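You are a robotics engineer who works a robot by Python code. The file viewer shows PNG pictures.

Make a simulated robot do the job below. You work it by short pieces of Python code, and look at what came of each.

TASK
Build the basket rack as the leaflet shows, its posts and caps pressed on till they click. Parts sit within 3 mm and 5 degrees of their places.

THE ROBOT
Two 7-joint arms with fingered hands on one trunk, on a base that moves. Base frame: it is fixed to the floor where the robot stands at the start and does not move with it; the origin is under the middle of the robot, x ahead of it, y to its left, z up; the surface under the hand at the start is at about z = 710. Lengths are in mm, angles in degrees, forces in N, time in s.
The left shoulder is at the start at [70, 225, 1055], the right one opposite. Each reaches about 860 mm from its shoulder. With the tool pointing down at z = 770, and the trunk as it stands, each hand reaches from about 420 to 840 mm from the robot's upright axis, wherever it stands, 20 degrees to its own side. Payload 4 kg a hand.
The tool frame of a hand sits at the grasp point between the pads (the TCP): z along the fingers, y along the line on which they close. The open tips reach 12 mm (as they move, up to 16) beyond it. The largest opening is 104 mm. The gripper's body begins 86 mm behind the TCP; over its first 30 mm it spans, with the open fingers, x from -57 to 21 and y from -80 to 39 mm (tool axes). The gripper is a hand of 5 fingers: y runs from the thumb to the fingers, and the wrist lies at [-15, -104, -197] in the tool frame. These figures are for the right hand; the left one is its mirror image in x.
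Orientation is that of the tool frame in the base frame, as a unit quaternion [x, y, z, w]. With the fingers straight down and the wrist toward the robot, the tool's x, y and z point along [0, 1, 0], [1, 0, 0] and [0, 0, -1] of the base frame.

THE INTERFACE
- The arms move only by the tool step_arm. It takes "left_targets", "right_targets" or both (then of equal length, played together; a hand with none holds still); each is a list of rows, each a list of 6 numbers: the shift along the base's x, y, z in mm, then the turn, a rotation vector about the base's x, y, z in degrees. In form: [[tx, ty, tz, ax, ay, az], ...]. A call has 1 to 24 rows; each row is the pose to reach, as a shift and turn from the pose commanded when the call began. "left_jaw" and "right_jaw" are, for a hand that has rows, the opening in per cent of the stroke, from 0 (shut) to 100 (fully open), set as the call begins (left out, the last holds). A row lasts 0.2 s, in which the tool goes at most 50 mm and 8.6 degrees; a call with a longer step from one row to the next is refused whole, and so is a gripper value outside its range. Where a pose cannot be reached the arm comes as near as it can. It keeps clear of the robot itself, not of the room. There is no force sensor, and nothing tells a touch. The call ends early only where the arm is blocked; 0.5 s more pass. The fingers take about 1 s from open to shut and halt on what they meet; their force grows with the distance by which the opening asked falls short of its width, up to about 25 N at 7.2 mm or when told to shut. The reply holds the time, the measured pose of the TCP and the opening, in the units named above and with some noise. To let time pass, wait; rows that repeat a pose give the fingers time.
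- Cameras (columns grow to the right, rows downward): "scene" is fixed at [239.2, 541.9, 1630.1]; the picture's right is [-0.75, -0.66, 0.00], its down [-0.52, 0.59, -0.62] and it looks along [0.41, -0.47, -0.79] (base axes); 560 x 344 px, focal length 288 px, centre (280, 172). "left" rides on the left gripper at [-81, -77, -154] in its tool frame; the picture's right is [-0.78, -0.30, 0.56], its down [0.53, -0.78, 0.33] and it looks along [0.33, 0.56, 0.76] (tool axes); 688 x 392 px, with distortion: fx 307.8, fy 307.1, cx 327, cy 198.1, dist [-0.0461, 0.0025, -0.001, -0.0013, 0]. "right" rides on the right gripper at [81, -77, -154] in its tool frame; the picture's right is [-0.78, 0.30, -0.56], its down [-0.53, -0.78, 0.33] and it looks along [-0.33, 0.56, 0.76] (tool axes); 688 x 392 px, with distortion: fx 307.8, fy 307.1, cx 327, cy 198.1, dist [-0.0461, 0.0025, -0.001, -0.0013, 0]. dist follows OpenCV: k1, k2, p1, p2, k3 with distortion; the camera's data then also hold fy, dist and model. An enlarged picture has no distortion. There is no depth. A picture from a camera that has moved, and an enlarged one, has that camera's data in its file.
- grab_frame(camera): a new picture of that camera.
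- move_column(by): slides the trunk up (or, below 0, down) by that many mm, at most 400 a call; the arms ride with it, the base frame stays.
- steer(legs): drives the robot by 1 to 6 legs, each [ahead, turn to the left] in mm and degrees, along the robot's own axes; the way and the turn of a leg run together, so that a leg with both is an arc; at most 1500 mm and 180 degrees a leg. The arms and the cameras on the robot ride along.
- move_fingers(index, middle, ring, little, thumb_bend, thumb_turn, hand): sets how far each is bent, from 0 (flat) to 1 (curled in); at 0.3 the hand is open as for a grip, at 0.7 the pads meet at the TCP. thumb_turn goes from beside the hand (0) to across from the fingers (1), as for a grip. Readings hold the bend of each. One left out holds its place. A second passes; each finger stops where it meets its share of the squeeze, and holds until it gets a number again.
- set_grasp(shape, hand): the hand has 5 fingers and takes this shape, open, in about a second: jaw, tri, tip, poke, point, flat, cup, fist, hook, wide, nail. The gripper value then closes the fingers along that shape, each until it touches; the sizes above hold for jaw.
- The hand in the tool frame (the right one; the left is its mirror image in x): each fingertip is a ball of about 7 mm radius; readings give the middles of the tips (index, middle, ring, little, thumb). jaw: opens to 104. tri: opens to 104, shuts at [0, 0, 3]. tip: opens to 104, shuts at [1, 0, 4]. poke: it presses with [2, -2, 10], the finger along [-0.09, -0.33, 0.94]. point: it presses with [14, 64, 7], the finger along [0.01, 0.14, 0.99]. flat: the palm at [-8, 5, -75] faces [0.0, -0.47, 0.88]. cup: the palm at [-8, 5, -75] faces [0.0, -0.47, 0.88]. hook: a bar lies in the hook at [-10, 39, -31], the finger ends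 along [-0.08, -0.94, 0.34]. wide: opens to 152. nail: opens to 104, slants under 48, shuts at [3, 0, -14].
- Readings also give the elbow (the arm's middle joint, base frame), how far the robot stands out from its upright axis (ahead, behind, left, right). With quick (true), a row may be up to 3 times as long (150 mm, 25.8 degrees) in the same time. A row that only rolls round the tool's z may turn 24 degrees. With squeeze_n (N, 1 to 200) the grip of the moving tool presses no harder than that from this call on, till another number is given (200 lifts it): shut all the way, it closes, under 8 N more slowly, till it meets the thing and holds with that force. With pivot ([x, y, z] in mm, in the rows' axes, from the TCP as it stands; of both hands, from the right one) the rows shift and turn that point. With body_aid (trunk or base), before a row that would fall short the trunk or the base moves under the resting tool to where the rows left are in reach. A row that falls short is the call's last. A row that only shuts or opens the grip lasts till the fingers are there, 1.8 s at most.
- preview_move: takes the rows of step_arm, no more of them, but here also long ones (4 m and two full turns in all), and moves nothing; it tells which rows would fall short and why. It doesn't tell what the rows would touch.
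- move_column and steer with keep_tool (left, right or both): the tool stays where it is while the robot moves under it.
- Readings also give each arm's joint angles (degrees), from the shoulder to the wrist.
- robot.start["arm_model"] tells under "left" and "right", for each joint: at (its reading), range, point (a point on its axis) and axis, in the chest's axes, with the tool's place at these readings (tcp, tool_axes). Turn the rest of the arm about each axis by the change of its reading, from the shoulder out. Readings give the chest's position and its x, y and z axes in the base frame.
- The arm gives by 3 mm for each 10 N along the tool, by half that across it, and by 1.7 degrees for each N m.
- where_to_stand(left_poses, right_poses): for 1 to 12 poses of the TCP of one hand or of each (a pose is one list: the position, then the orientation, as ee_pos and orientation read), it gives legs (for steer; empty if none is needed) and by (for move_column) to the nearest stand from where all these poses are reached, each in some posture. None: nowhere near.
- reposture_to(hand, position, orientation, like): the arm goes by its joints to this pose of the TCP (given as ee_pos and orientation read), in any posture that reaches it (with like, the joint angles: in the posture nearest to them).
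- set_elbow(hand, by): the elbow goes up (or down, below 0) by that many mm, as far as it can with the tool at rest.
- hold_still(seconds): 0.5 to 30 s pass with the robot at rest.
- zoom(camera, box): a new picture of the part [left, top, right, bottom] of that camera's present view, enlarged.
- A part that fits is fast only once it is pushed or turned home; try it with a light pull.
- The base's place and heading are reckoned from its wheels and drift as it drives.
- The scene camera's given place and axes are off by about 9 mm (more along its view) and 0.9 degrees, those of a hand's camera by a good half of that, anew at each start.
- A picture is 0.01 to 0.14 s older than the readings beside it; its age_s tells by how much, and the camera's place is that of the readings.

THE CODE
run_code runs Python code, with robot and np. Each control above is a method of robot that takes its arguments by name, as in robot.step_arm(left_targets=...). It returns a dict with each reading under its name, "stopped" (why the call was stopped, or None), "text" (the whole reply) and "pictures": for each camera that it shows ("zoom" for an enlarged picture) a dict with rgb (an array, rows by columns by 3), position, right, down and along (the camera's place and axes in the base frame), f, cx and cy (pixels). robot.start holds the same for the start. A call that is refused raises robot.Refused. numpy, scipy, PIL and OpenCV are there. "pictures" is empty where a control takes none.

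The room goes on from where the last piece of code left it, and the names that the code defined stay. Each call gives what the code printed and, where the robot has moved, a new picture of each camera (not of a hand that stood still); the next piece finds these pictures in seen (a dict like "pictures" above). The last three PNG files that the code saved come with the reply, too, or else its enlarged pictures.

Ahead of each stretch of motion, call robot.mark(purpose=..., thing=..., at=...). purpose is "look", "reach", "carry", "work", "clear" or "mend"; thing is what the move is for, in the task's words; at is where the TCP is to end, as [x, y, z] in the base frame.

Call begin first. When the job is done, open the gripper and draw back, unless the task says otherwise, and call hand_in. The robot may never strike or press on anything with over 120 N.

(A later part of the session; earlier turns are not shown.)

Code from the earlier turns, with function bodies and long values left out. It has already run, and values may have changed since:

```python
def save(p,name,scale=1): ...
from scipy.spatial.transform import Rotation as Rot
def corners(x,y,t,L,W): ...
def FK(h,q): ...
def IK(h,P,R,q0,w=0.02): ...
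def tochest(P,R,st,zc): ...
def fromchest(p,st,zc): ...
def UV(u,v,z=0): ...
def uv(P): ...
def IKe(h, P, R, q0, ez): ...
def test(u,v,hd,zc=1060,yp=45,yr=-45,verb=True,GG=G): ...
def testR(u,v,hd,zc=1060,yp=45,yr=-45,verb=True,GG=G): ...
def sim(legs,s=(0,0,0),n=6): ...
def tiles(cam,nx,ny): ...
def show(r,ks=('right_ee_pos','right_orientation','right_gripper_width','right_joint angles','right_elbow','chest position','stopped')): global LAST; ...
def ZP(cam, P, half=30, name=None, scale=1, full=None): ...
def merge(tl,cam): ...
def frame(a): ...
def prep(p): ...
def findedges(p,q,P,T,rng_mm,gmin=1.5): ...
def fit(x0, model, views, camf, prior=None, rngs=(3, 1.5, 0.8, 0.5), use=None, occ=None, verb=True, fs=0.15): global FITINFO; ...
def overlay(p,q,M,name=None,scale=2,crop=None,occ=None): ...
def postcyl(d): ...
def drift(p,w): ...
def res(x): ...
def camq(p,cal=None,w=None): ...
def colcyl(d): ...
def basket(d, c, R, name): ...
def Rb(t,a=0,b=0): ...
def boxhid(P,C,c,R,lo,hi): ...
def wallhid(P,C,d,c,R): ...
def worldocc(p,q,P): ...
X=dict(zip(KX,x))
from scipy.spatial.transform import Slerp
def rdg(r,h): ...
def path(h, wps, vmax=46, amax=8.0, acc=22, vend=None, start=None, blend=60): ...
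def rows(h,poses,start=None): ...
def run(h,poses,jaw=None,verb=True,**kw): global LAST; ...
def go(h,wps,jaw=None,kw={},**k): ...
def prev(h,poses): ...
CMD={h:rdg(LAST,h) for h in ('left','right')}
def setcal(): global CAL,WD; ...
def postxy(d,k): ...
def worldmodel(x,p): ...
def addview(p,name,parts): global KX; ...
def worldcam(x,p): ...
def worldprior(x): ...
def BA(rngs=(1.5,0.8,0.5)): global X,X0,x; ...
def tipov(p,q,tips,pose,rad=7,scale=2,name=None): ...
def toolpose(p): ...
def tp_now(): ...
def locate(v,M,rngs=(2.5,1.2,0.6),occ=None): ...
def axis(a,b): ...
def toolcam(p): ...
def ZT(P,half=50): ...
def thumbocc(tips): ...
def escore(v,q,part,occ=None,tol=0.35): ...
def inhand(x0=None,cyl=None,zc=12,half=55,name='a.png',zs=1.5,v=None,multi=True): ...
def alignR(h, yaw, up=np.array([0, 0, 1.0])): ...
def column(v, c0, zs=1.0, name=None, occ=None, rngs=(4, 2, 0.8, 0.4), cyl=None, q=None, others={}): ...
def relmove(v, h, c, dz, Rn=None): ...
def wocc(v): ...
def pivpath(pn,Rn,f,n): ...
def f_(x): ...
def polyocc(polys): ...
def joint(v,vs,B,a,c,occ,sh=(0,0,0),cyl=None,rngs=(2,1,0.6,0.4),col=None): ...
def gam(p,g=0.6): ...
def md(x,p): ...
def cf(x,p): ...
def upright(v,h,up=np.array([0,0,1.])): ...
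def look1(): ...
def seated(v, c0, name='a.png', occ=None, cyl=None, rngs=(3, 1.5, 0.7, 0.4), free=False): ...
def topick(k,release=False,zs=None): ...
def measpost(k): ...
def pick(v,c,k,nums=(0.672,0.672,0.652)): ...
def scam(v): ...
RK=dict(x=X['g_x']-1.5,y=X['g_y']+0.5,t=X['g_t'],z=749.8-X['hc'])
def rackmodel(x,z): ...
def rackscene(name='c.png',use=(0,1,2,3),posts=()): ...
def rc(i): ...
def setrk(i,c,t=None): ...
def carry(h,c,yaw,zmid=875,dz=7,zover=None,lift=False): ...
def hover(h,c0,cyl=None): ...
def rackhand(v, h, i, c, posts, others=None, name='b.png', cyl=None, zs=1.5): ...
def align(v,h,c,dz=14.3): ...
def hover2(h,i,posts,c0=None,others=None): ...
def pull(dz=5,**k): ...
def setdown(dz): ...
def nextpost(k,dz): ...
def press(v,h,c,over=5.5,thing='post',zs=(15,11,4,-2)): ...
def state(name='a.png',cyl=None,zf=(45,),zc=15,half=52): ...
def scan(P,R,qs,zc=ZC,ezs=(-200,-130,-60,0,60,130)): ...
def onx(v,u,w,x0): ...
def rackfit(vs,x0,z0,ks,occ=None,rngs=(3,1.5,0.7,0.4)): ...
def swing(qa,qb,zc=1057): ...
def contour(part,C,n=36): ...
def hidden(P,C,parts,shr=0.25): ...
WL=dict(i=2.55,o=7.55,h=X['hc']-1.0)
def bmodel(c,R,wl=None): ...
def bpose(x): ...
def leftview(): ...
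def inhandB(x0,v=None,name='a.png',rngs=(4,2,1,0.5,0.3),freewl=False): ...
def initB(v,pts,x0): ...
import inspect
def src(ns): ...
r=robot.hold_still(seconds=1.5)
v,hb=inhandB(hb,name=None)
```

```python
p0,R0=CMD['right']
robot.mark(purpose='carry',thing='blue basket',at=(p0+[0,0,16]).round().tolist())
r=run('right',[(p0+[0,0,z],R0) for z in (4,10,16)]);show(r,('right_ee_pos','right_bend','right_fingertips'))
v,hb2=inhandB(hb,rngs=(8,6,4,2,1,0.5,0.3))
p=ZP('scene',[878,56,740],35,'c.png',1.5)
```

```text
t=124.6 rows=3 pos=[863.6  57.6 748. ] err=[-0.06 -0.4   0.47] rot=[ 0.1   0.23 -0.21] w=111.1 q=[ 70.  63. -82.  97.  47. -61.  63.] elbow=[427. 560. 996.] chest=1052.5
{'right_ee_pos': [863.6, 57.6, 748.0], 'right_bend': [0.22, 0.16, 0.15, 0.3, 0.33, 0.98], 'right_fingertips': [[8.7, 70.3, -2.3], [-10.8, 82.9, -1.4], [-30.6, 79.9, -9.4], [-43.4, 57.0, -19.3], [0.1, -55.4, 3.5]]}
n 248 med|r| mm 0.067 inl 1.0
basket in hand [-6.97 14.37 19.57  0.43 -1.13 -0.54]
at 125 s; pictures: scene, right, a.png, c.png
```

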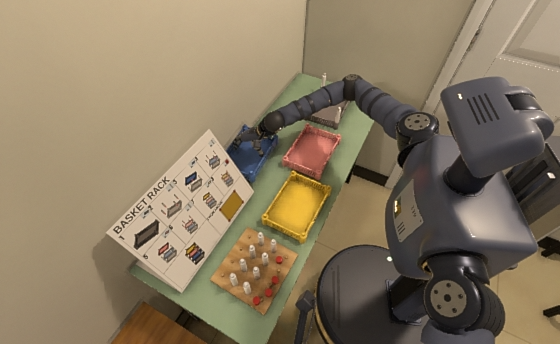

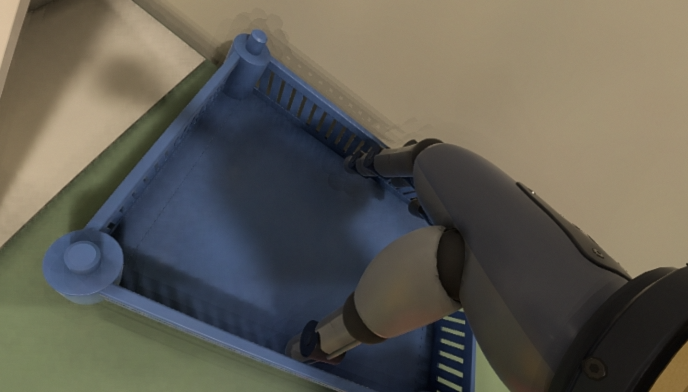

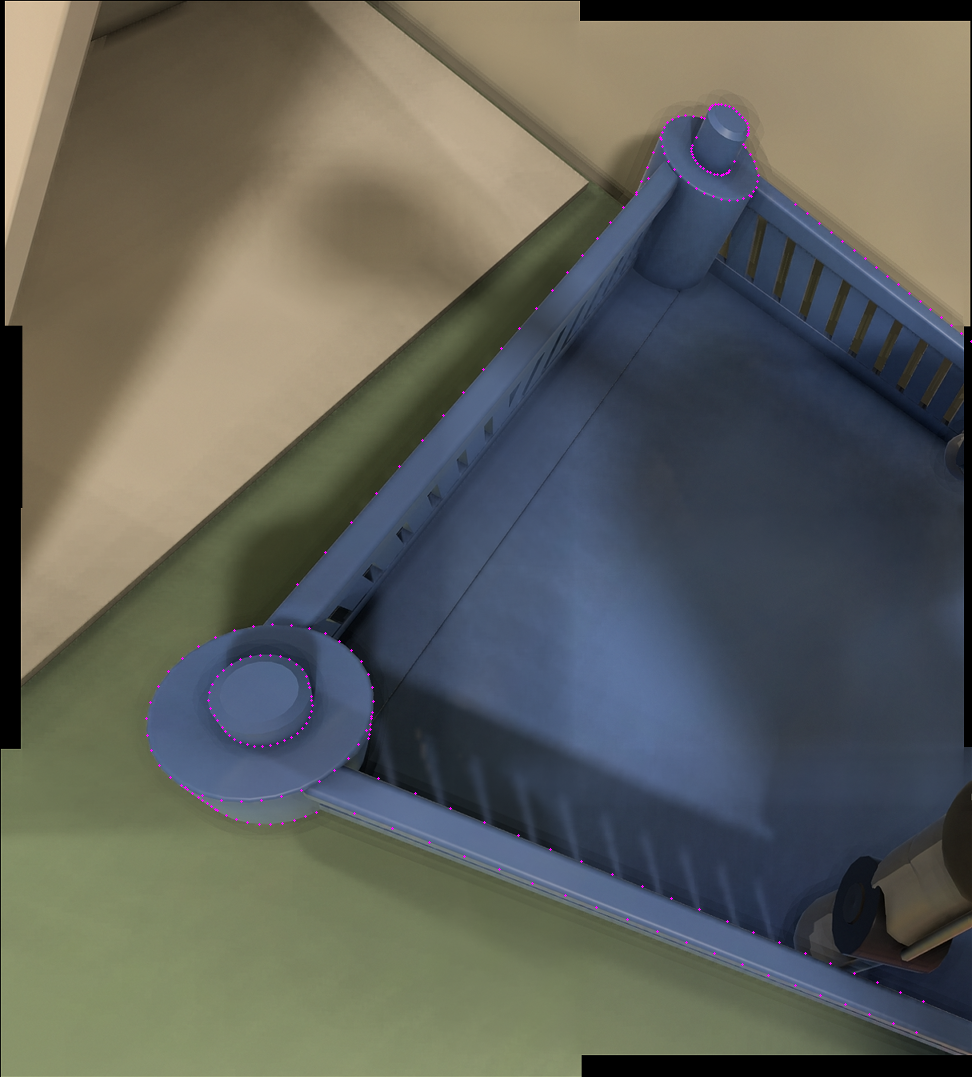

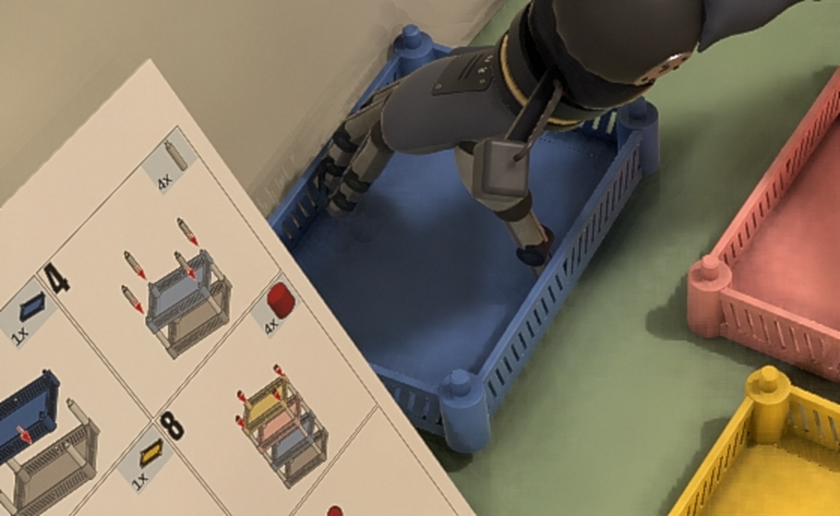

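```python
hb=hb2
PITCH=X['hc']+X['hp']+0.6
def btool(hb,c,Rw):
    R=Rw@bpose(hb)[1].T
    return np.array(c)-R@hb[:3],R
Rw=Rb(RK['t']);cB=np.array([RK['x'],RK['y'],RK['z']+PITCH])
pt,Rt=btool(hb,cB+Rw@[28,14,32],Rw)
p0,R0=CMD['right']
print(pt,uv(pt),uv(p0),cB)
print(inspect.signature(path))
w1=UV(uv(p0)[0]+45,uv(p0)[1]-25,835)
w2=UV(330,770,885)
w3=pt+[0,0,12]-60*UV(1,0,0)
ps=path('right',[(w1,R0),(w2,R0),(w3,Rt),(pt,Rt)],vmax=38,acc=12)
for p,R in ps: print(np.round(uv(p),0),p[2].round())
print(prev('right',ps))
```

```text
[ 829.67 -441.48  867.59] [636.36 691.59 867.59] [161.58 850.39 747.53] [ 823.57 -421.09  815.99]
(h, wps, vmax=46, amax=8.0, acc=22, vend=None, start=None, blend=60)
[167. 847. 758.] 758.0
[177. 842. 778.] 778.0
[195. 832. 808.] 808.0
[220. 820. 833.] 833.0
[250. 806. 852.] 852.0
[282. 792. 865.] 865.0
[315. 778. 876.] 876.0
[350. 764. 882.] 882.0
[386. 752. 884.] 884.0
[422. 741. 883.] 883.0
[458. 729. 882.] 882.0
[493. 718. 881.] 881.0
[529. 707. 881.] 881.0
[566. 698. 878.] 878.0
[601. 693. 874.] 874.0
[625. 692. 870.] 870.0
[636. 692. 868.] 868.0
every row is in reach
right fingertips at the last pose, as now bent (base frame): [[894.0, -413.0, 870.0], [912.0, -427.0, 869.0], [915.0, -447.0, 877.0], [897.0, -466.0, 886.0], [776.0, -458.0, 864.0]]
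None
at 125 s; pictures: scene
```

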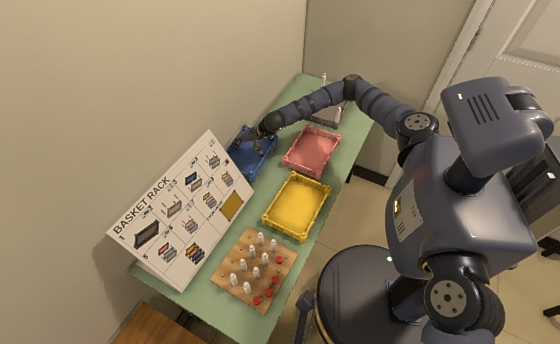

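```python
robot.mark(purpose='carry',thing='blue basket',at=pt.round().tolist())
r=run('right',ps);show(r,('right_ee_pos','right_bend','right_fingertips'))
v,hb2=inhandB(hb,rngs=(8,6,4,2,1,0.5,0.3))
p=ZP('scene',[RK['x'],RK['y'],810],35,'c.png',1.5)
```

```text
t=128.6 rows=17 pos=[ 829.8 -441.2  868.2] err=[0.13 0.28 0.61] rot=[-0.01 -0.24 -0.08] w=110.9 q=[ 88. 118. -88.  80. 106. -55. -23.] elbow=[ 554.  293. 1063.] chest=1056.6
{'right_ee_pos': [829.8, -441.2, 868.2], 'right_bend': [0.22, 0.16, 0.15, 0.3, 0.33, 0.98], 'right_fingertips': [[8.7, 70.3, -2.3], [-10.8, 82.9, -1.4], [-30.6, 79.9, -9.4], [-43.4, 57.0, -19.3], [0.1, -55.4, 3.5]]}
n 251 med|r| mm 0.063 inl 0.99
basket in hand [-7.65 13.71 21.89  2.2  -3.92 -1.07]
at 129 s; pictures: scene, right, a.png, c.png
```

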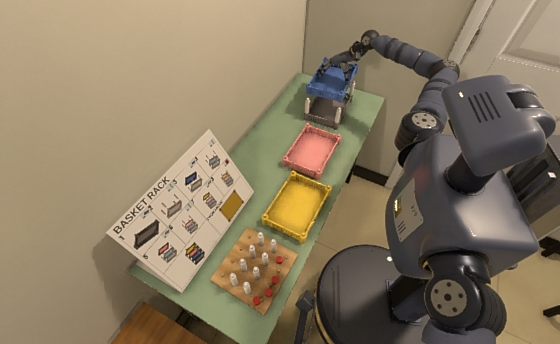

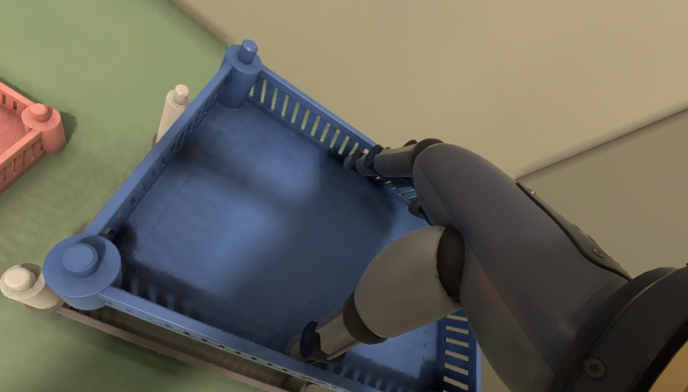

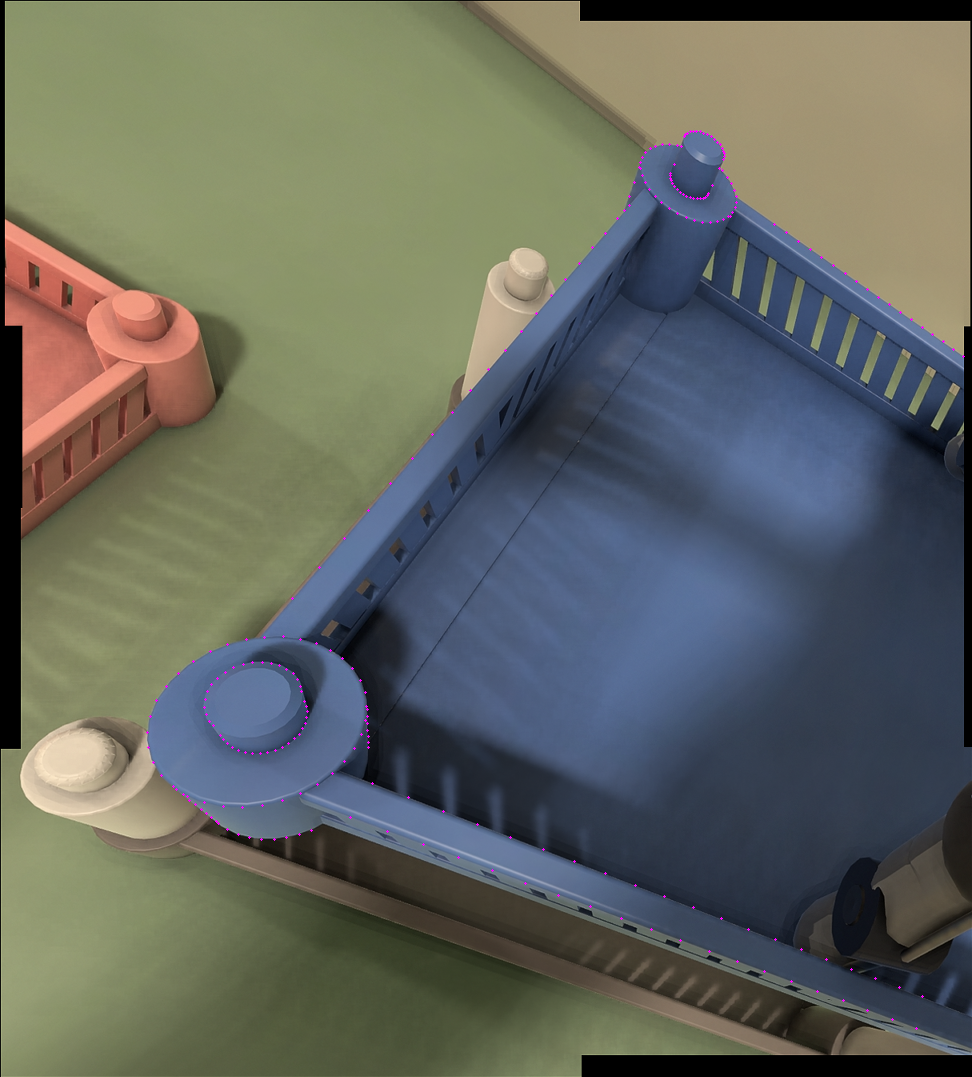

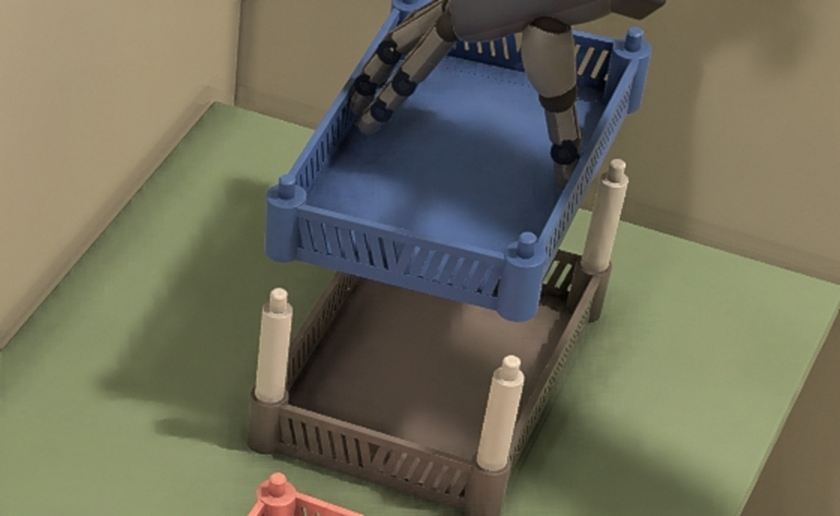

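```python
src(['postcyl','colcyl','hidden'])
hb=hb2
def bworld(v,hb):
    p,R=toolpose(v);c,Rh=bpose(hb);return p+R@c,R@Rh
def bocc(c,R):
    parts=list(basket(X,c,R,'b').values())
    return lambda p,q,P:wallhid(P,q['position'],X,c,R)|hidden(P,q['position'],parts)
def postsM(x,z,ks=(0,1,2,3)):
    cs=corners(x[0],x[1],x[2],X['L'],X['W'])
    M={('p',i):(np.r_[cs[i],z+X['hc']+0.6],np.array([0,0,1.]),postcyl(X)) for i in ks}
    M.update({('k',i):(np.r_[cs[i],z],np.array([0,0,1.]),colcyl(X)[:1]) for i in ks})
    return M
def rackunder(v,hb,ks=(0,3),name='b.png',rngs=(4,2,1,0.5),zs=0.3):
    c,R=bworld(v,hb);oc=bocc(c,R);z0=RK['z']
    md=lambda x,p:postsM(x,x[3],ks)
    xx=fit(np.r_[RK['x'],RK['y'],RK['t'],z0],md,[v],lambda x,p:camq(p),lambda x:np.r_[(x[3]-z0)*zs],rngs=rngs,occ=oc)
    if name: overlay(v,camq(v),md(xx,v),name,0.9,150,oc)
    print('rack',xx);return xx
xx=rackunder(v,hb,ks=(0,1,3))
c,R=bworld(v,hb);print(c,Rot.from_matrix(R@Rb(xx[2]).T).as_rotvec(degrees=True))
```

```text
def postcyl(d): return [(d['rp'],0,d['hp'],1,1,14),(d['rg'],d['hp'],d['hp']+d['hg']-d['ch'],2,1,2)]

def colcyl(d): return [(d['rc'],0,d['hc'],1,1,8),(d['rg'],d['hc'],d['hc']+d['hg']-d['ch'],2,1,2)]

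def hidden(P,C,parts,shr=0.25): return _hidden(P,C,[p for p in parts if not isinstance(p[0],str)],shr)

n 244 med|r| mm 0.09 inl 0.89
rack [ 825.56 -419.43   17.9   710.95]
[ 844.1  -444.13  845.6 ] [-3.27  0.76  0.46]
at 129 s; pictures: b.png
```

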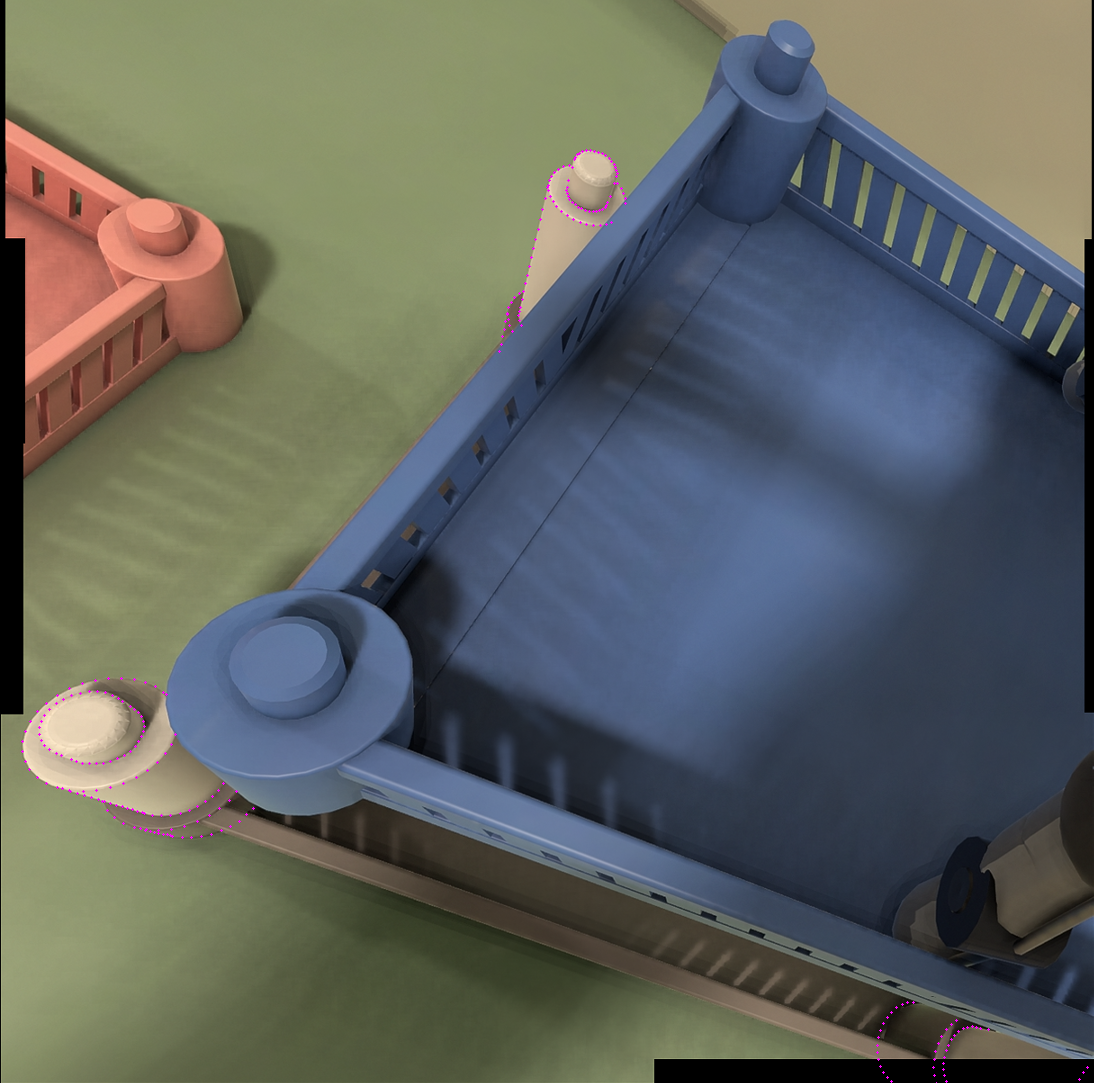

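```python
RK.update(x=xx[0],y=xx[1],t=xx[2],z=xx[3])
def bcmd(v,hb,c,Rw):
    p,R=toolpose(v);pc,Rc=CMD['right'];pn,Rn=btool(hb,c,Rw)
    return pc+(pn-p),Rn@R.T@Rc
def sceneB(hbw,name='c.png',zr=None):
    # rack and upper basket together in the scene camera; hbw=(c,R) first guess
    c0,R0=hbw;zr=RK['z'] if zr is None else zr
    v=ZP('scene',[RK['x'],RK['y'],zr+95],30);v['thr']=0;q=scam(v)
    def bp(x): return c0+x[3:6]+np.r_[x[0]-RK['x'],x[1]-RK['y'],0],Rot.from_rotvec(np.radians(x[6:9])).as_matrix()@R0
    def md(x,p):
        M=postsM(x,zr);M.update(basket(X,*bp(x),'b'));return M
    x0=np.r_[RK['x'],RK['y'],RK['t'],np.zeros(6)]
    for rg in (5,3,2,1.2,0.8):
        c,R=bp(x0)
        def occ(p,q_,P):
            hh=((P-c)@R)[:,2]
            return (wallhid(P,q_['position'],X,c,R)&(hh<X['hc']-3))|(wallhid(P,q_['position'],X,np.array([x0[0],x0[1],zr]),Rb(x0[2]))&(P[:,2]<zr+X['hc']-3))
        x0=fit(x0,md,[v],lambda x,p:q,lambda x:np.r_[x[3:6]*[0.03,0.03,0.3],x[6:9]*0.1],rngs=(rg,),occ=occ,fs=0.4,verb=rg==0.8)
    if name: overlay(v,q,md(x0,v),name,1.6,40,occ)
    c,R=bp(x0);Rw=Rb(x0[2])
    print('scene: rack',x0[:3],'basket rel',Rw.T@(c-[x0[0],x0[1],zr+PITCH]),Rot.from_matrix(Rw.T@R).as_rotvec(degrees=True))
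    return x0
def relB(v,hb):
    c,R=bworld(v,hb);Rw=Rb(RK['t']);c0=np.array([RK['x'],RK['y'],RK['z']+PITCH])
    print('hand: basket rel',Rw.T@(c-c0),Rot.from_matrix(Rw.T@R).as_rotvec(degrees=True))
    for i,(a,b) in enumerate(((-1,-1),(1,-1),(1,1),(-1,1))):
        o=np.array([a*X['L']/2,b*X['W']/2,0]);print('  corner',i,Rw.T@(c+R@o-c0)-o)
relB(v,hb);xs=sceneB(bworld(v,hb))
```

```text
hand: basket rel [29.2  10.06 28.94] [-1.73 -2.88  0.46]
  corner 0 [29.87  9.15 25.72]
  corner 1 [29.59 11.04 36.6 ]
  corner 2 [28.54 10.97 32.15]
  corner 3 [28.82  9.08 21.27]
n 704 med|r| mm 0.187 inl 0.71
scene: rack [ 821.96 -419.84   17.81] basket rel [31.47 10.52 26.64] [-1.58 -2.69  0.41]
at 129 s; pictures: c.png
```

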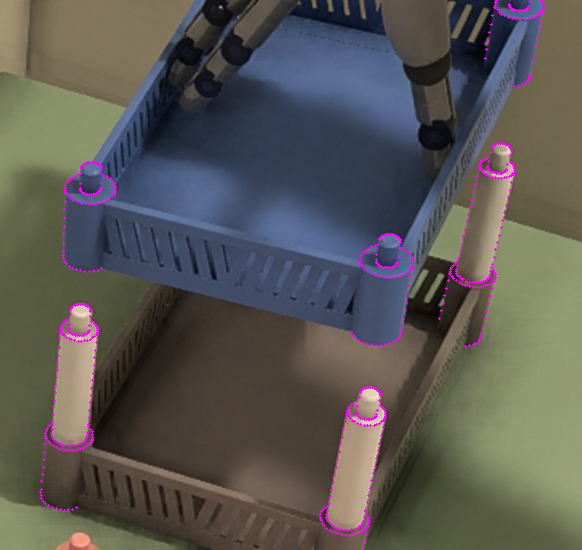

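```python
hba=hb+np.array([-0.15,-0.15,0.55,0.42,-0.65,-0.12])
Rw=Rb(RK['t']);cB=np.array([RK['x'],RK['y'],RK['z']+PITCH])
pn,Rn=bcmd(v,hba,cB+[0,0,16.5],Rw)
p0,R0=CMD['right']
SL=Slerp([0,1],Rot.from_matrix([R0,Rn]))
ps=[(p0+(pn-p0)*[a,a,b],SL(c_).as_matrix()) for a,b,c_ in ((0.3,0.1,0.45),(0.8,0.45,0.9),(1,1,1))]
robot.mark(purpose='carry',thing='blue basket',at=pn.round().tolist())
r=run('right',ps);show(r,('right_ee_pos','right_bend','right_fingertips'))
v,hb=inhandB(hba,rngs=(4,2,1,0.5,0.3));relB(v,hb);xs=sceneB(bworld(v,hb))
```

```text
t=129.7 rows=3 pos=[ 810.2 -418.3  855.6] err=[-0.66 -0.28 -0.01] rot=[0.02 0.03 0.02] w=110.9 q=[ 89. 122. -92.  86. 108. -52. -21.] elbow=[ 552.  271. 1056.] chest=1056.6
{'right_ee_pos': [810.2, -418.3, 855.6], 'right_bend': [0.22, 0.16, 0.15, 0.3, 0.33, 0.98], 'right_fingertips': [[8.7, 70.3, -2.3], [-10.8, 82.9, -1.4], [-30.6, 79.9, -9.4], [-43.4, 57.0, -19.3], [0.1, -55.4, 3.5]]}
n 252 med|r| mm 0.064 inl 0.97
basket in hand [-8.32 13.66 21.98  2.31 -5.32 -1.01]
hand: basket rel [ 0.67 -0.89 18.19] [ 0.11 -0.6  -0.12]
  corner 0 [ 0.53 -0.66 16.92]
  corner 1 [ 0.51 -1.12 19.19]
  corner 2 [ 0.82 -1.12 19.47]
  corner 3 [ 0.83 -0.66 17.2 ]
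n 663 med|r| mm 0.225 inl 0.62
scene: rack [ 822.16 -420.06   17.84] basket rel [ 1.64  0.24 14.93] [ 0.3  -0.47 -0.03]
at 130 s; pictures: scene, right, a.png, c.png
```

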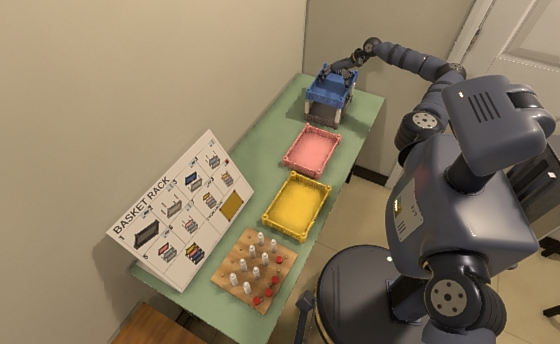

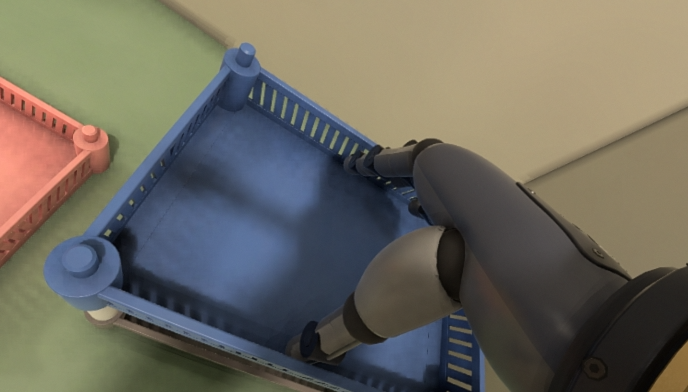

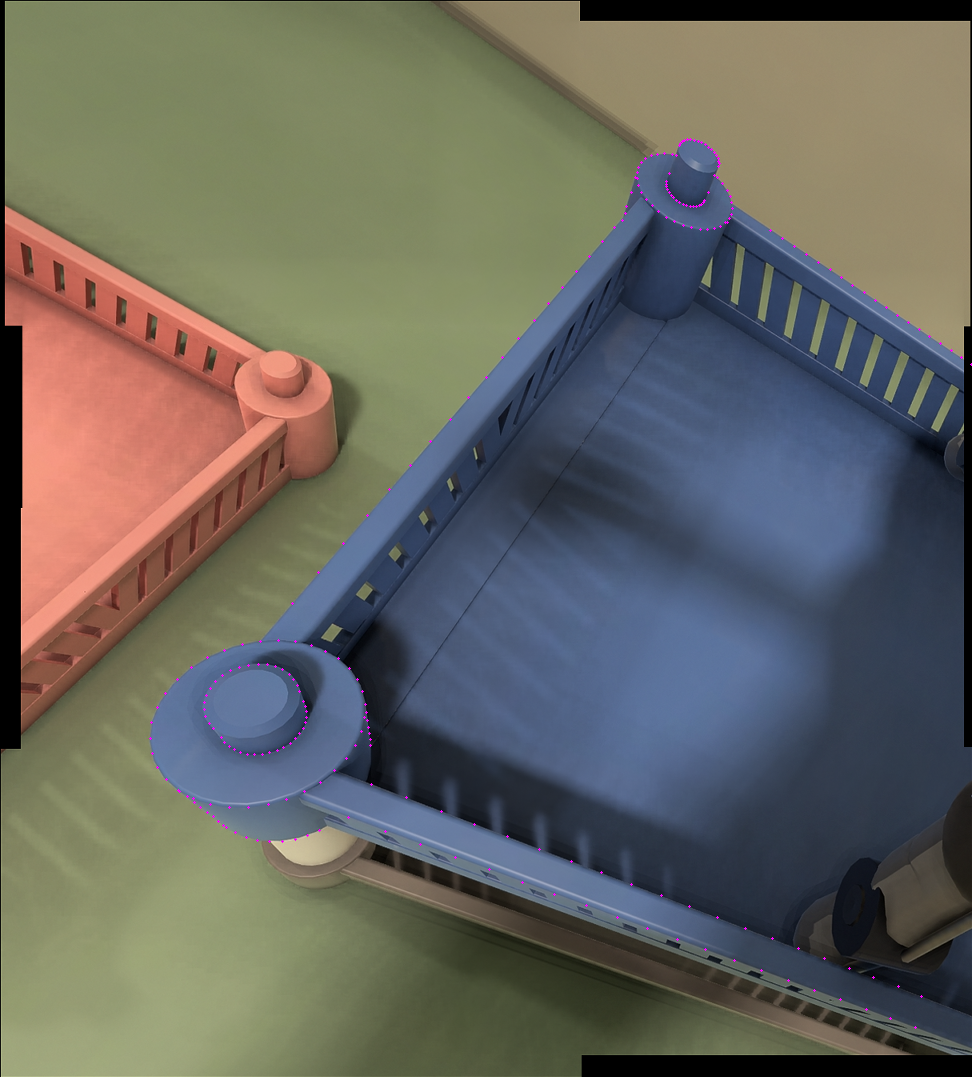

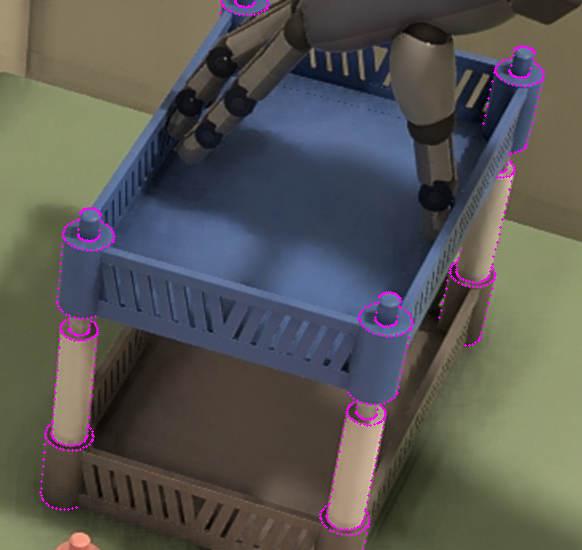

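```python
def rackunder2(v,hb,name='b.png',rngs=(2.5,1.5,0.8,0.5)):
    c,R=bworld(v,hb);oc=bocc(c,R);z0=RK['z'];t0=RK['t']
    def md(x,p):
        M=postsM(x,x[3],(0,));Rw=Rb(x[2]);f=lambda *a:np.array([x[0],x[1],x[3]])+Rw@np.array(a);L,W=X['L']/2,X['W']/2
        M['near']=('l',[(f(-L+25,-W-o,WL['h']),f(60,-W-o,WL['h']),25) for o in (WL['i'],WL['o'])])
        return M
    xx=fit(np.r_[RK['x'],RK['y'],RK['t'],z0],md,[v],lambda x,p:camq(p),lambda x:np.r_[(x[3]-z0)*1.5,(x[2]-t0)*0.5],rngs=rngs,occ=oc)
    if name: overlay(v,camq(v),md(xx,v),name,1.2,100,oc)
    print('rack',xx);return xx
xx=rackunder2(v,hb)
RK0=dict(RK);RK.update(x=xx[0],y=xx[1],t=xx[2],z=xx[3]);relB(v,hb);print(WL)
```

```text
n 107 med|r| mm 0.066 inl 0.95
rack [ 824.73 -419.6    17.76  710.92]
hand: basket rel [ 0.76 -0.05 18.22] [ 0.11 -0.6   0.02]
  corner 0 [ 0.78 -0.08 16.95]
  corner 1 [ 0.77 -0.02 19.22]
  corner 2 [ 0.73 -0.02 19.5 ]
  corner 3 [ 0.74 -0.08 17.23]
{'i': np.float64(2.506549833515518), 'o': np.float64(7.599331594290553), 'h': np.float64(37.90961966428962)}
at 130 s; pictures: b.png
```

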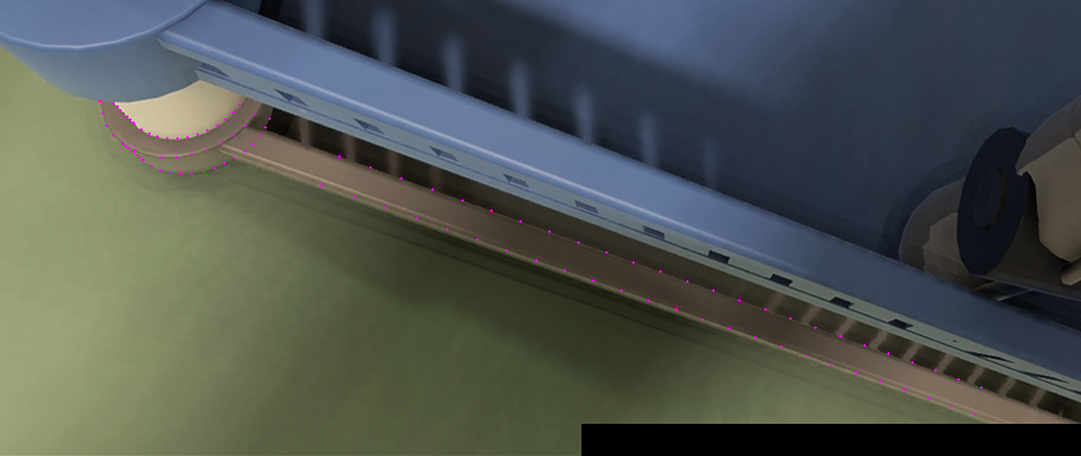

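```python
hba=hb+np.array([-0.15,0,0.1,0.05,-0.3,0])
Rw=Rb(RK['t']);cB=np.array([RK['x'],RK['y'],RK['z']+PITCH])
pn,Rn=bcmd(v,hba,cB+Rw@[0.2,0,0],Rw)
p0,R0=CMD['right'];dz=p0[2]-pn[2];print(pn-p0)
ps=[(pn+[0,0,z],Rn) for z in (dz-3,dz-7,dz-11,3,0)]
robot.mark(purpose='carry',thing='blue basket',at=pn.round().tolist())
r=run('right',ps);show(r,('right_ee_pos','right_bend','right_fingertips'))
v,hb=inhandB(hba,rngs=(6,4,2,1,0.5,0.3));xx=rackunder2(v,hb,name=None);RK.update(x=xx[0],y=xx[1],t=xx[2],z=xx[3]);relB(v,hb);xs=sceneB(bworld(v,hb))
```

```text
[ -0.04   0.36 -17.99]
t=130.9 rows=5 pos=[ 810.9 -417.9  837.9] err=[ 0.08 -0.24  0.28] rot=[ 0.15 -0.16 -0.03] w=110.9 q=[ 91. 122. -95.  85. 110. -50. -22.] elbow=[ 553.  273. 1053.] chest=1056.5
{'right_ee_pos': [810.9, -417.9, 837.9], 'right_bend': [0.22, 0.16, 0.15, 0.3, 0.33, 0.98], 'right_fingertips': [[8.7, 70.3, -2.3], [-10.8, 82.9, -1.4], [-30.6, 79.9, -9.4], [-43.4, 57.0, -19.3], [0.1, -55.4, 3.5]]}
n 249 med|r| mm 0.06 inl 0.99
basket in hand [-8.69 13.38 20.36  2.67 -5.93 -1.1 ]
n 101 med|r| mm 0.069 inl 0.99
rack [ 824.41 -418.43   17.82  710.88]
hand: basket rel [0.16 0.31 2.09] [-0.02 -0.18  0.05]
  corner 0 [0.23 0.22 1.77]
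  corner 1 [0.22 0.4  2.46]
  corner 2 [0.1  0.4  2.41]
  corner 3 [0.1  0.22 1.71]
n 568 med|r| mm 0.207 inl 0.67
scene: rack [ 822.02 -419.95   17.83] basket rel [ 1.74  0.86 -0.82] [-0.   -0.03 -0.02]
at 131 s; pictures: scene, right, a.png, c.png
```

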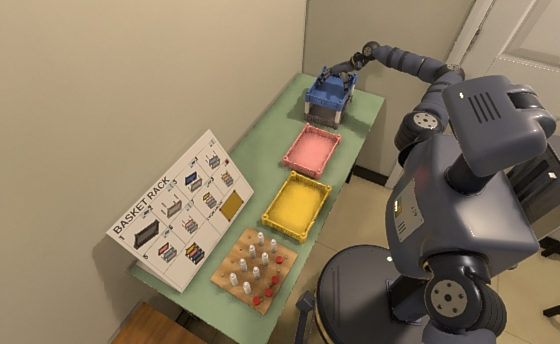

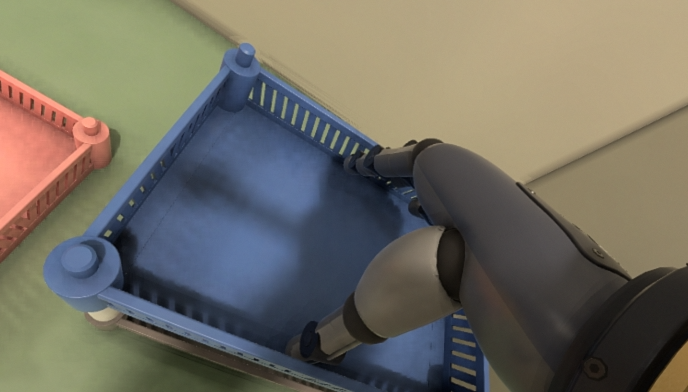

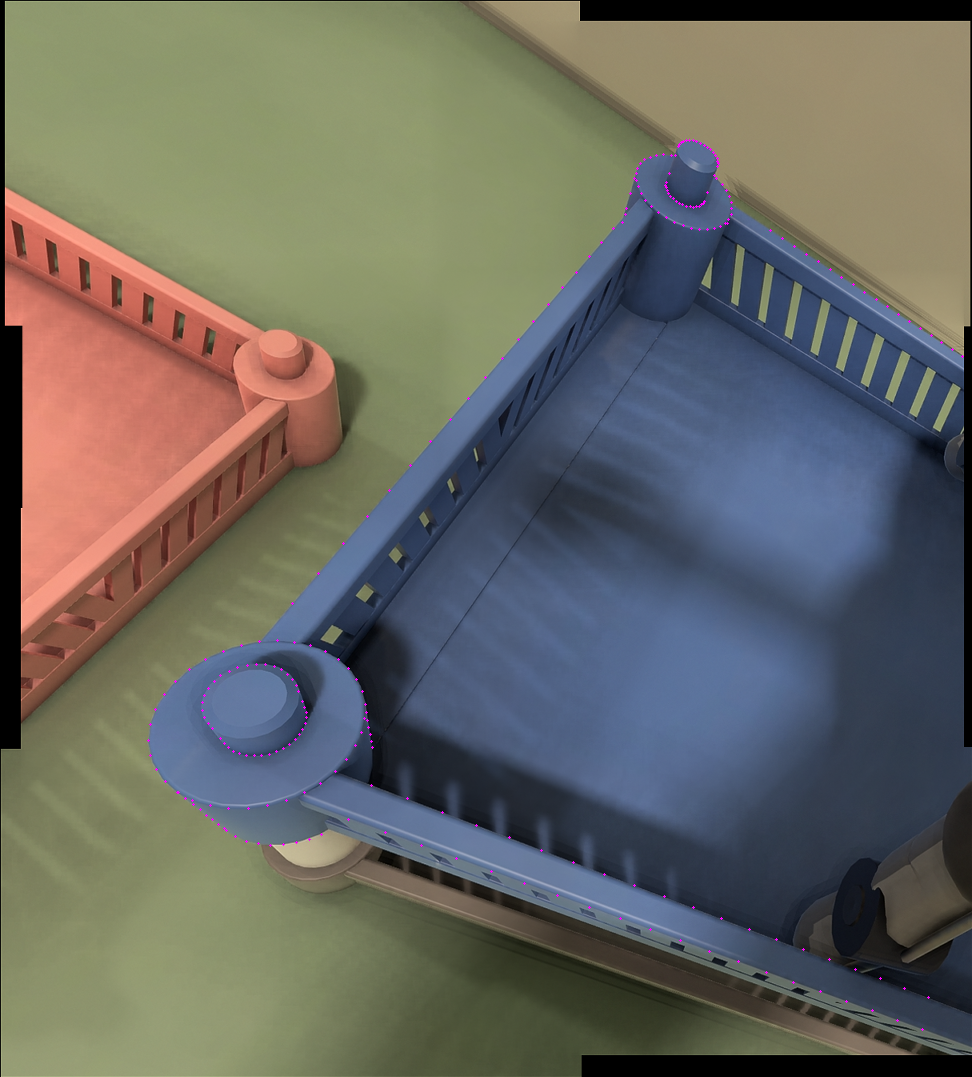

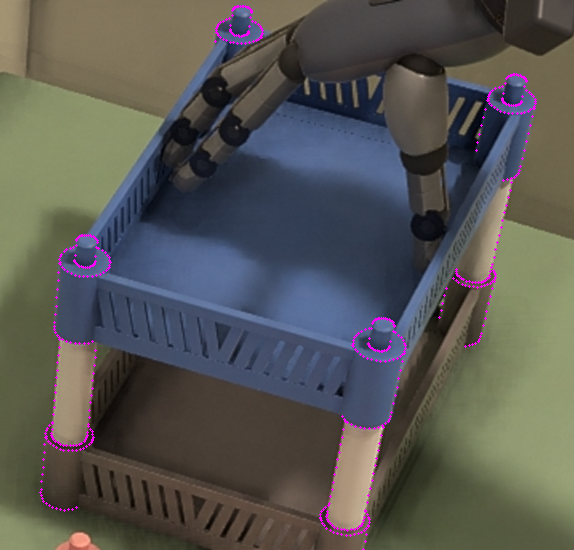

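```python
def tipgaps(r,v,hb):
    p,R=toolpose(v);c,Rw=bworld(v,hb);T=np.array(r['right_fingertips'])+[-2.9,1.2,0]
    L=((p+T@R.T)-c)@Rw;print('tips in basket',np.round(L,1).tolist());return L
L=tipgaps(r,v,hb)
p0,R0=CMD['right'];Rw=Rb(RK['t'])
th=np.array(r['right_fingertips'][4]);ang=np.degrees((L[1,2]-L[4,2])/(L[1,1]-L[4,1]));print(ang)
Rn=Rot.from_rotvec(-np.radians(ang)*Rw[:,0]).as_matrix()@R0
mid=(th+np.array(r['right_fingertips'][1]))/2
dz=(L[4,2]+L[1,2])/2-7-5+2+6
pn=p0+R0@mid-[0,0,dz]-Rn@mid
print(dz,pn-p0,pn+Rn@th-p0-R0@th)
robot.mark(purpose='work',thing='blue basket',at=pn.round().tolist())
ps=pivpath(pn+[0,0,6],Rn,mid,3)+[(pn+[0,0,3],Rn),(pn,Rn)]
r=run('right',ps);show(r,('right_ee_pos','right_bend','right_fingertips'))
hba=hb+np.array([0,0,-9,-ang,0,0])
v,hb=inhandB(hba,rngs=(10,8,6,4,2,1,0.5,0.3));xx=rackunder2(v,hb,name=None);RK.update(x=xx[0],y=xx[1],t=xx[2],z=xx[3]);relB(v,hb);xs=sceneB(bworld(v,hb));L=tipgaps(r,v,hb)
```

```text
tips in basket [[-10.8, 57.2, 26.7], [8.7, 69.5, 24.3], [29.2, 65.8, 30.1], [42.4, 42.2, 37.5], [-5.6, -68.2, 14.3]]
4.17771671185666
15.30018608005896 [  0.1    0.03 -14.31] [ -0.16  -0.05 -10.27]
t=132.4 rows=5 pos=[ 810.4 -418.7  827. ] err=[-0.53 -1.07  3.69] rot=[ 0.28 -0.27 -0.25] w=113.5 q=[ 88. 119. -95.  83. 109. -51. -20.] elbow=[ 553.  287. 1058.] chest=1056.4
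{'right_ee_pos': [810.4, -418.7, 827.0], 'right_bend': [0.2, 0.16, 0.15, 0.3, 0.33, 0.98], 'right_fingertips': [[7.3, 71.8, -2.9], [-11.1, 82.2, -1.7], [-30.6, 79.9, -9.4], [-43.4, 57.0, -19.3], [0.2, -57.4, 2.2]]}
n 246 med|r| mm 0.053 inl 1.0
basket in hand [-7.4  13.94  7.8  -1.36 -5.83 -1.63]
n 62 med|r| mm 0.072 inl 0.95
rack [ 825.88 -419.71   17.84  710.87]
hand: basket rel [0.12 0.44 1.36] [-0.12 -0.22  0.09]
  corner 0 [0.25 0.26 1.11]
  corner 1 [0.24 0.62 1.93]
  corner 2 [0.   0.62 1.62]
  corner 3 [0.01 0.26 0.79]
n 575 med|r| mm 0.205 inl 0.7
scene: rack [ 822.01 -419.94   17.83] basket rel [ 1.69  0.61 -0.79] [ 0.   -0.03  0.01]
tips in basket [[-9.0, 59.6, 10.4], [9.4, 69.4, 7.0], [29.5, 66.7, 12.8], [42.6, 43.7, 21.9], [-6.0, -69.8, 7.8]]
at 132 s; pictures: scene, right, a.png, c.png
```

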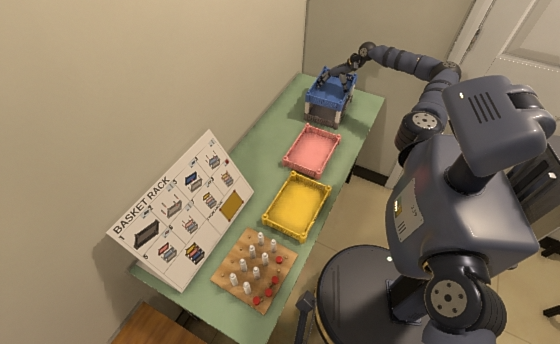

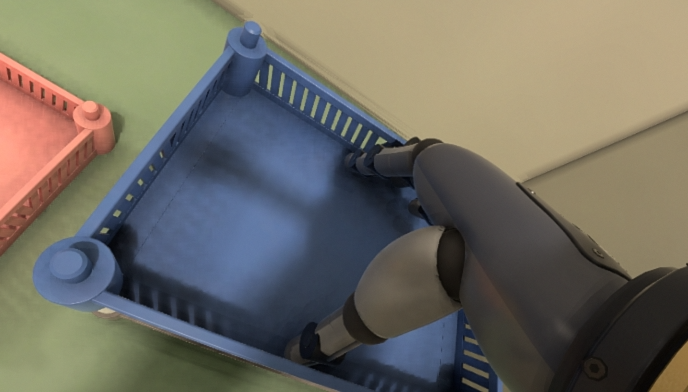

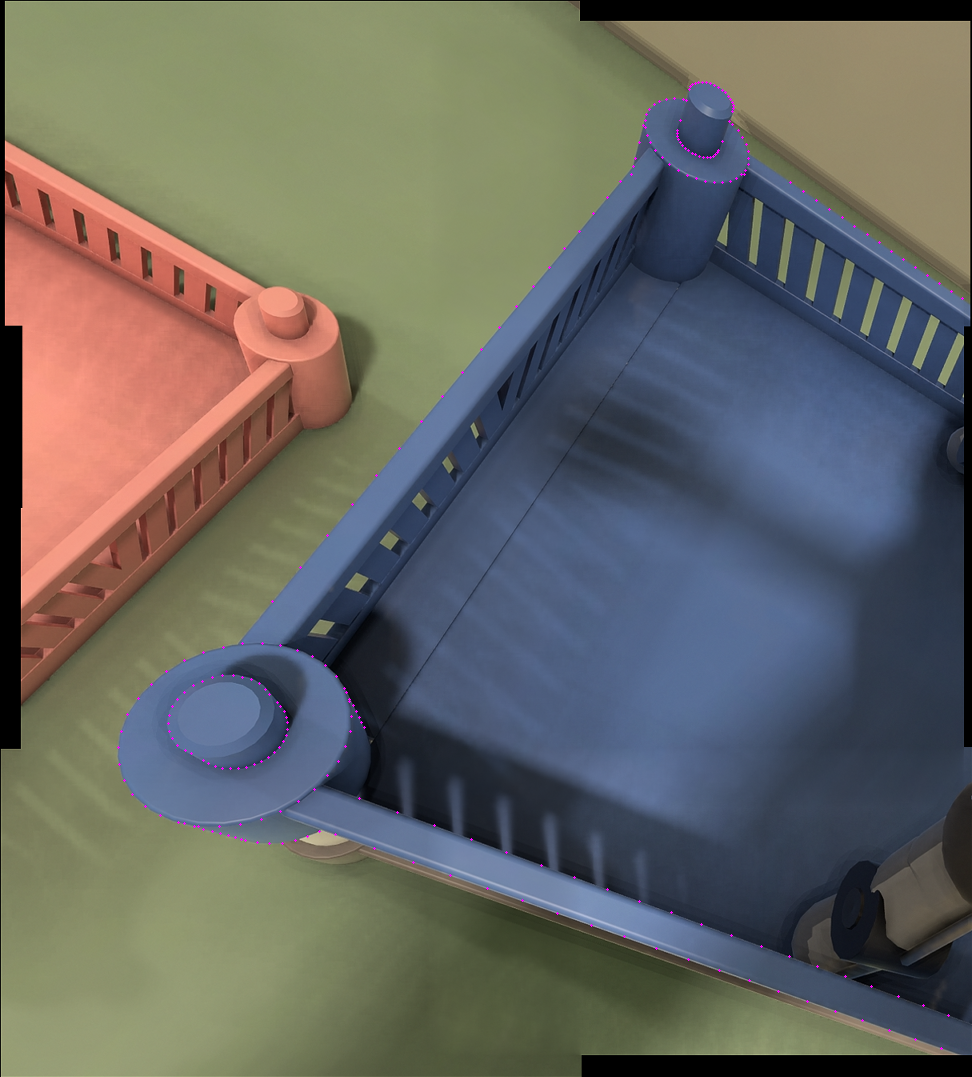

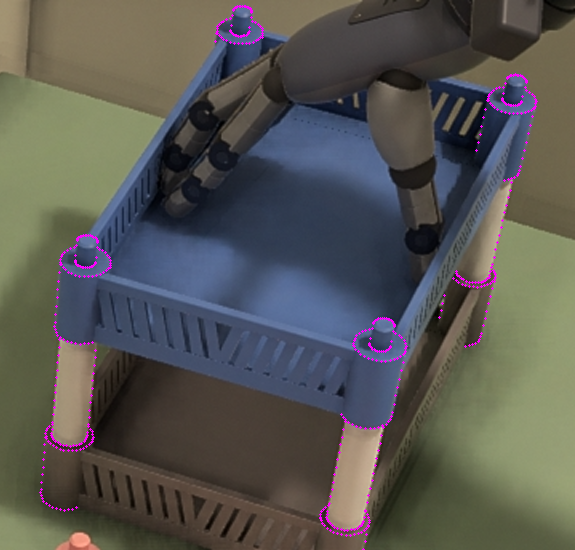

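```python
p0,R0=CMD['right']
robot.mark(purpose='work',thing='blue basket',at=(p0+[0,0,11]).round().tolist())
r=run('right',[(p0+[0,0,z],R0) for z in (4,8,11)]);show(r,('right_ee_pos','right_bend','right_fingertips'))
v,hb=inhandB(hb+[0,0,3,0,0,0],rngs=(8,6,4,2,1,0.5,0.3),name=None);RK0=dict(RK);xx=rackunder2(v,hb,name='a.png');relB(v,hb);xs=sceneB(bworld(v,hb));L=tipgaps(r,v,hb)
p=ZP('scene',[RK['x'],RK['y'],800],29,'b.png',2)
```

```text
t=133.5 rows=3 pos=[ 810.1 -418.2  834.6] err=[-0.83 -0.57  0.29] rot=[ 0.12 -0.3  -0.09] w=122.4 q=[ 88. 120. -94.  84. 109. -52. -20.] elbow=[ 550.  287. 1059.] chest=1055.8
{'right_ee_pos': [810.1, -418.2, 834.6], 'right_bend': [0.14, 0.17, 0.15, 0.3, 0.33, 0.99], 'right_fingertips': [[8.6, 80.5, -8.1], [-14.8, 81.6, 1.3], [-30.6, 79.9, -9.4], [-43.4, 57.0, -19.3], [0.2, -57.4, 2.2]]}
n 247 med|r| mm 0.053 inl 0.99
basket in hand [-7.68 13.27 15.34 -1.42 -5.84 -1.95]
n 26 med|r| mm 0.213 inl 0.65
rack [ 825.55 -420.64   17.26  710.86]
hand: basket rel [-1.06 -2.23  2.19] [ 0.07 -0.19  0.56]
  corner 0 [-0.33 -3.3   1.74]
  corner 1 [-0.34 -1.16  2.46]
  corner 2 [-1.79 -1.17  2.64]
  corner 3 [-1.77 -3.3   1.93]
n 575 med|r| mm 0.186 inl 0.72
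scene: rack [ 820.95 -419.6    18.34] basket rel [ 2.17 -0.1  -0.68] [ 0.01 -0.01 -0.02]
tips in basket [[-8.7, 69.4, 22.9], [13.7, 69.4, 11.1], [30.4, 67.4, 20.2], [43.4, 44.3, 29.3], [-5.9, -68.9, 15.4]]
at 133 s; pictures: scene, right, a.png, c.png, b.png
```

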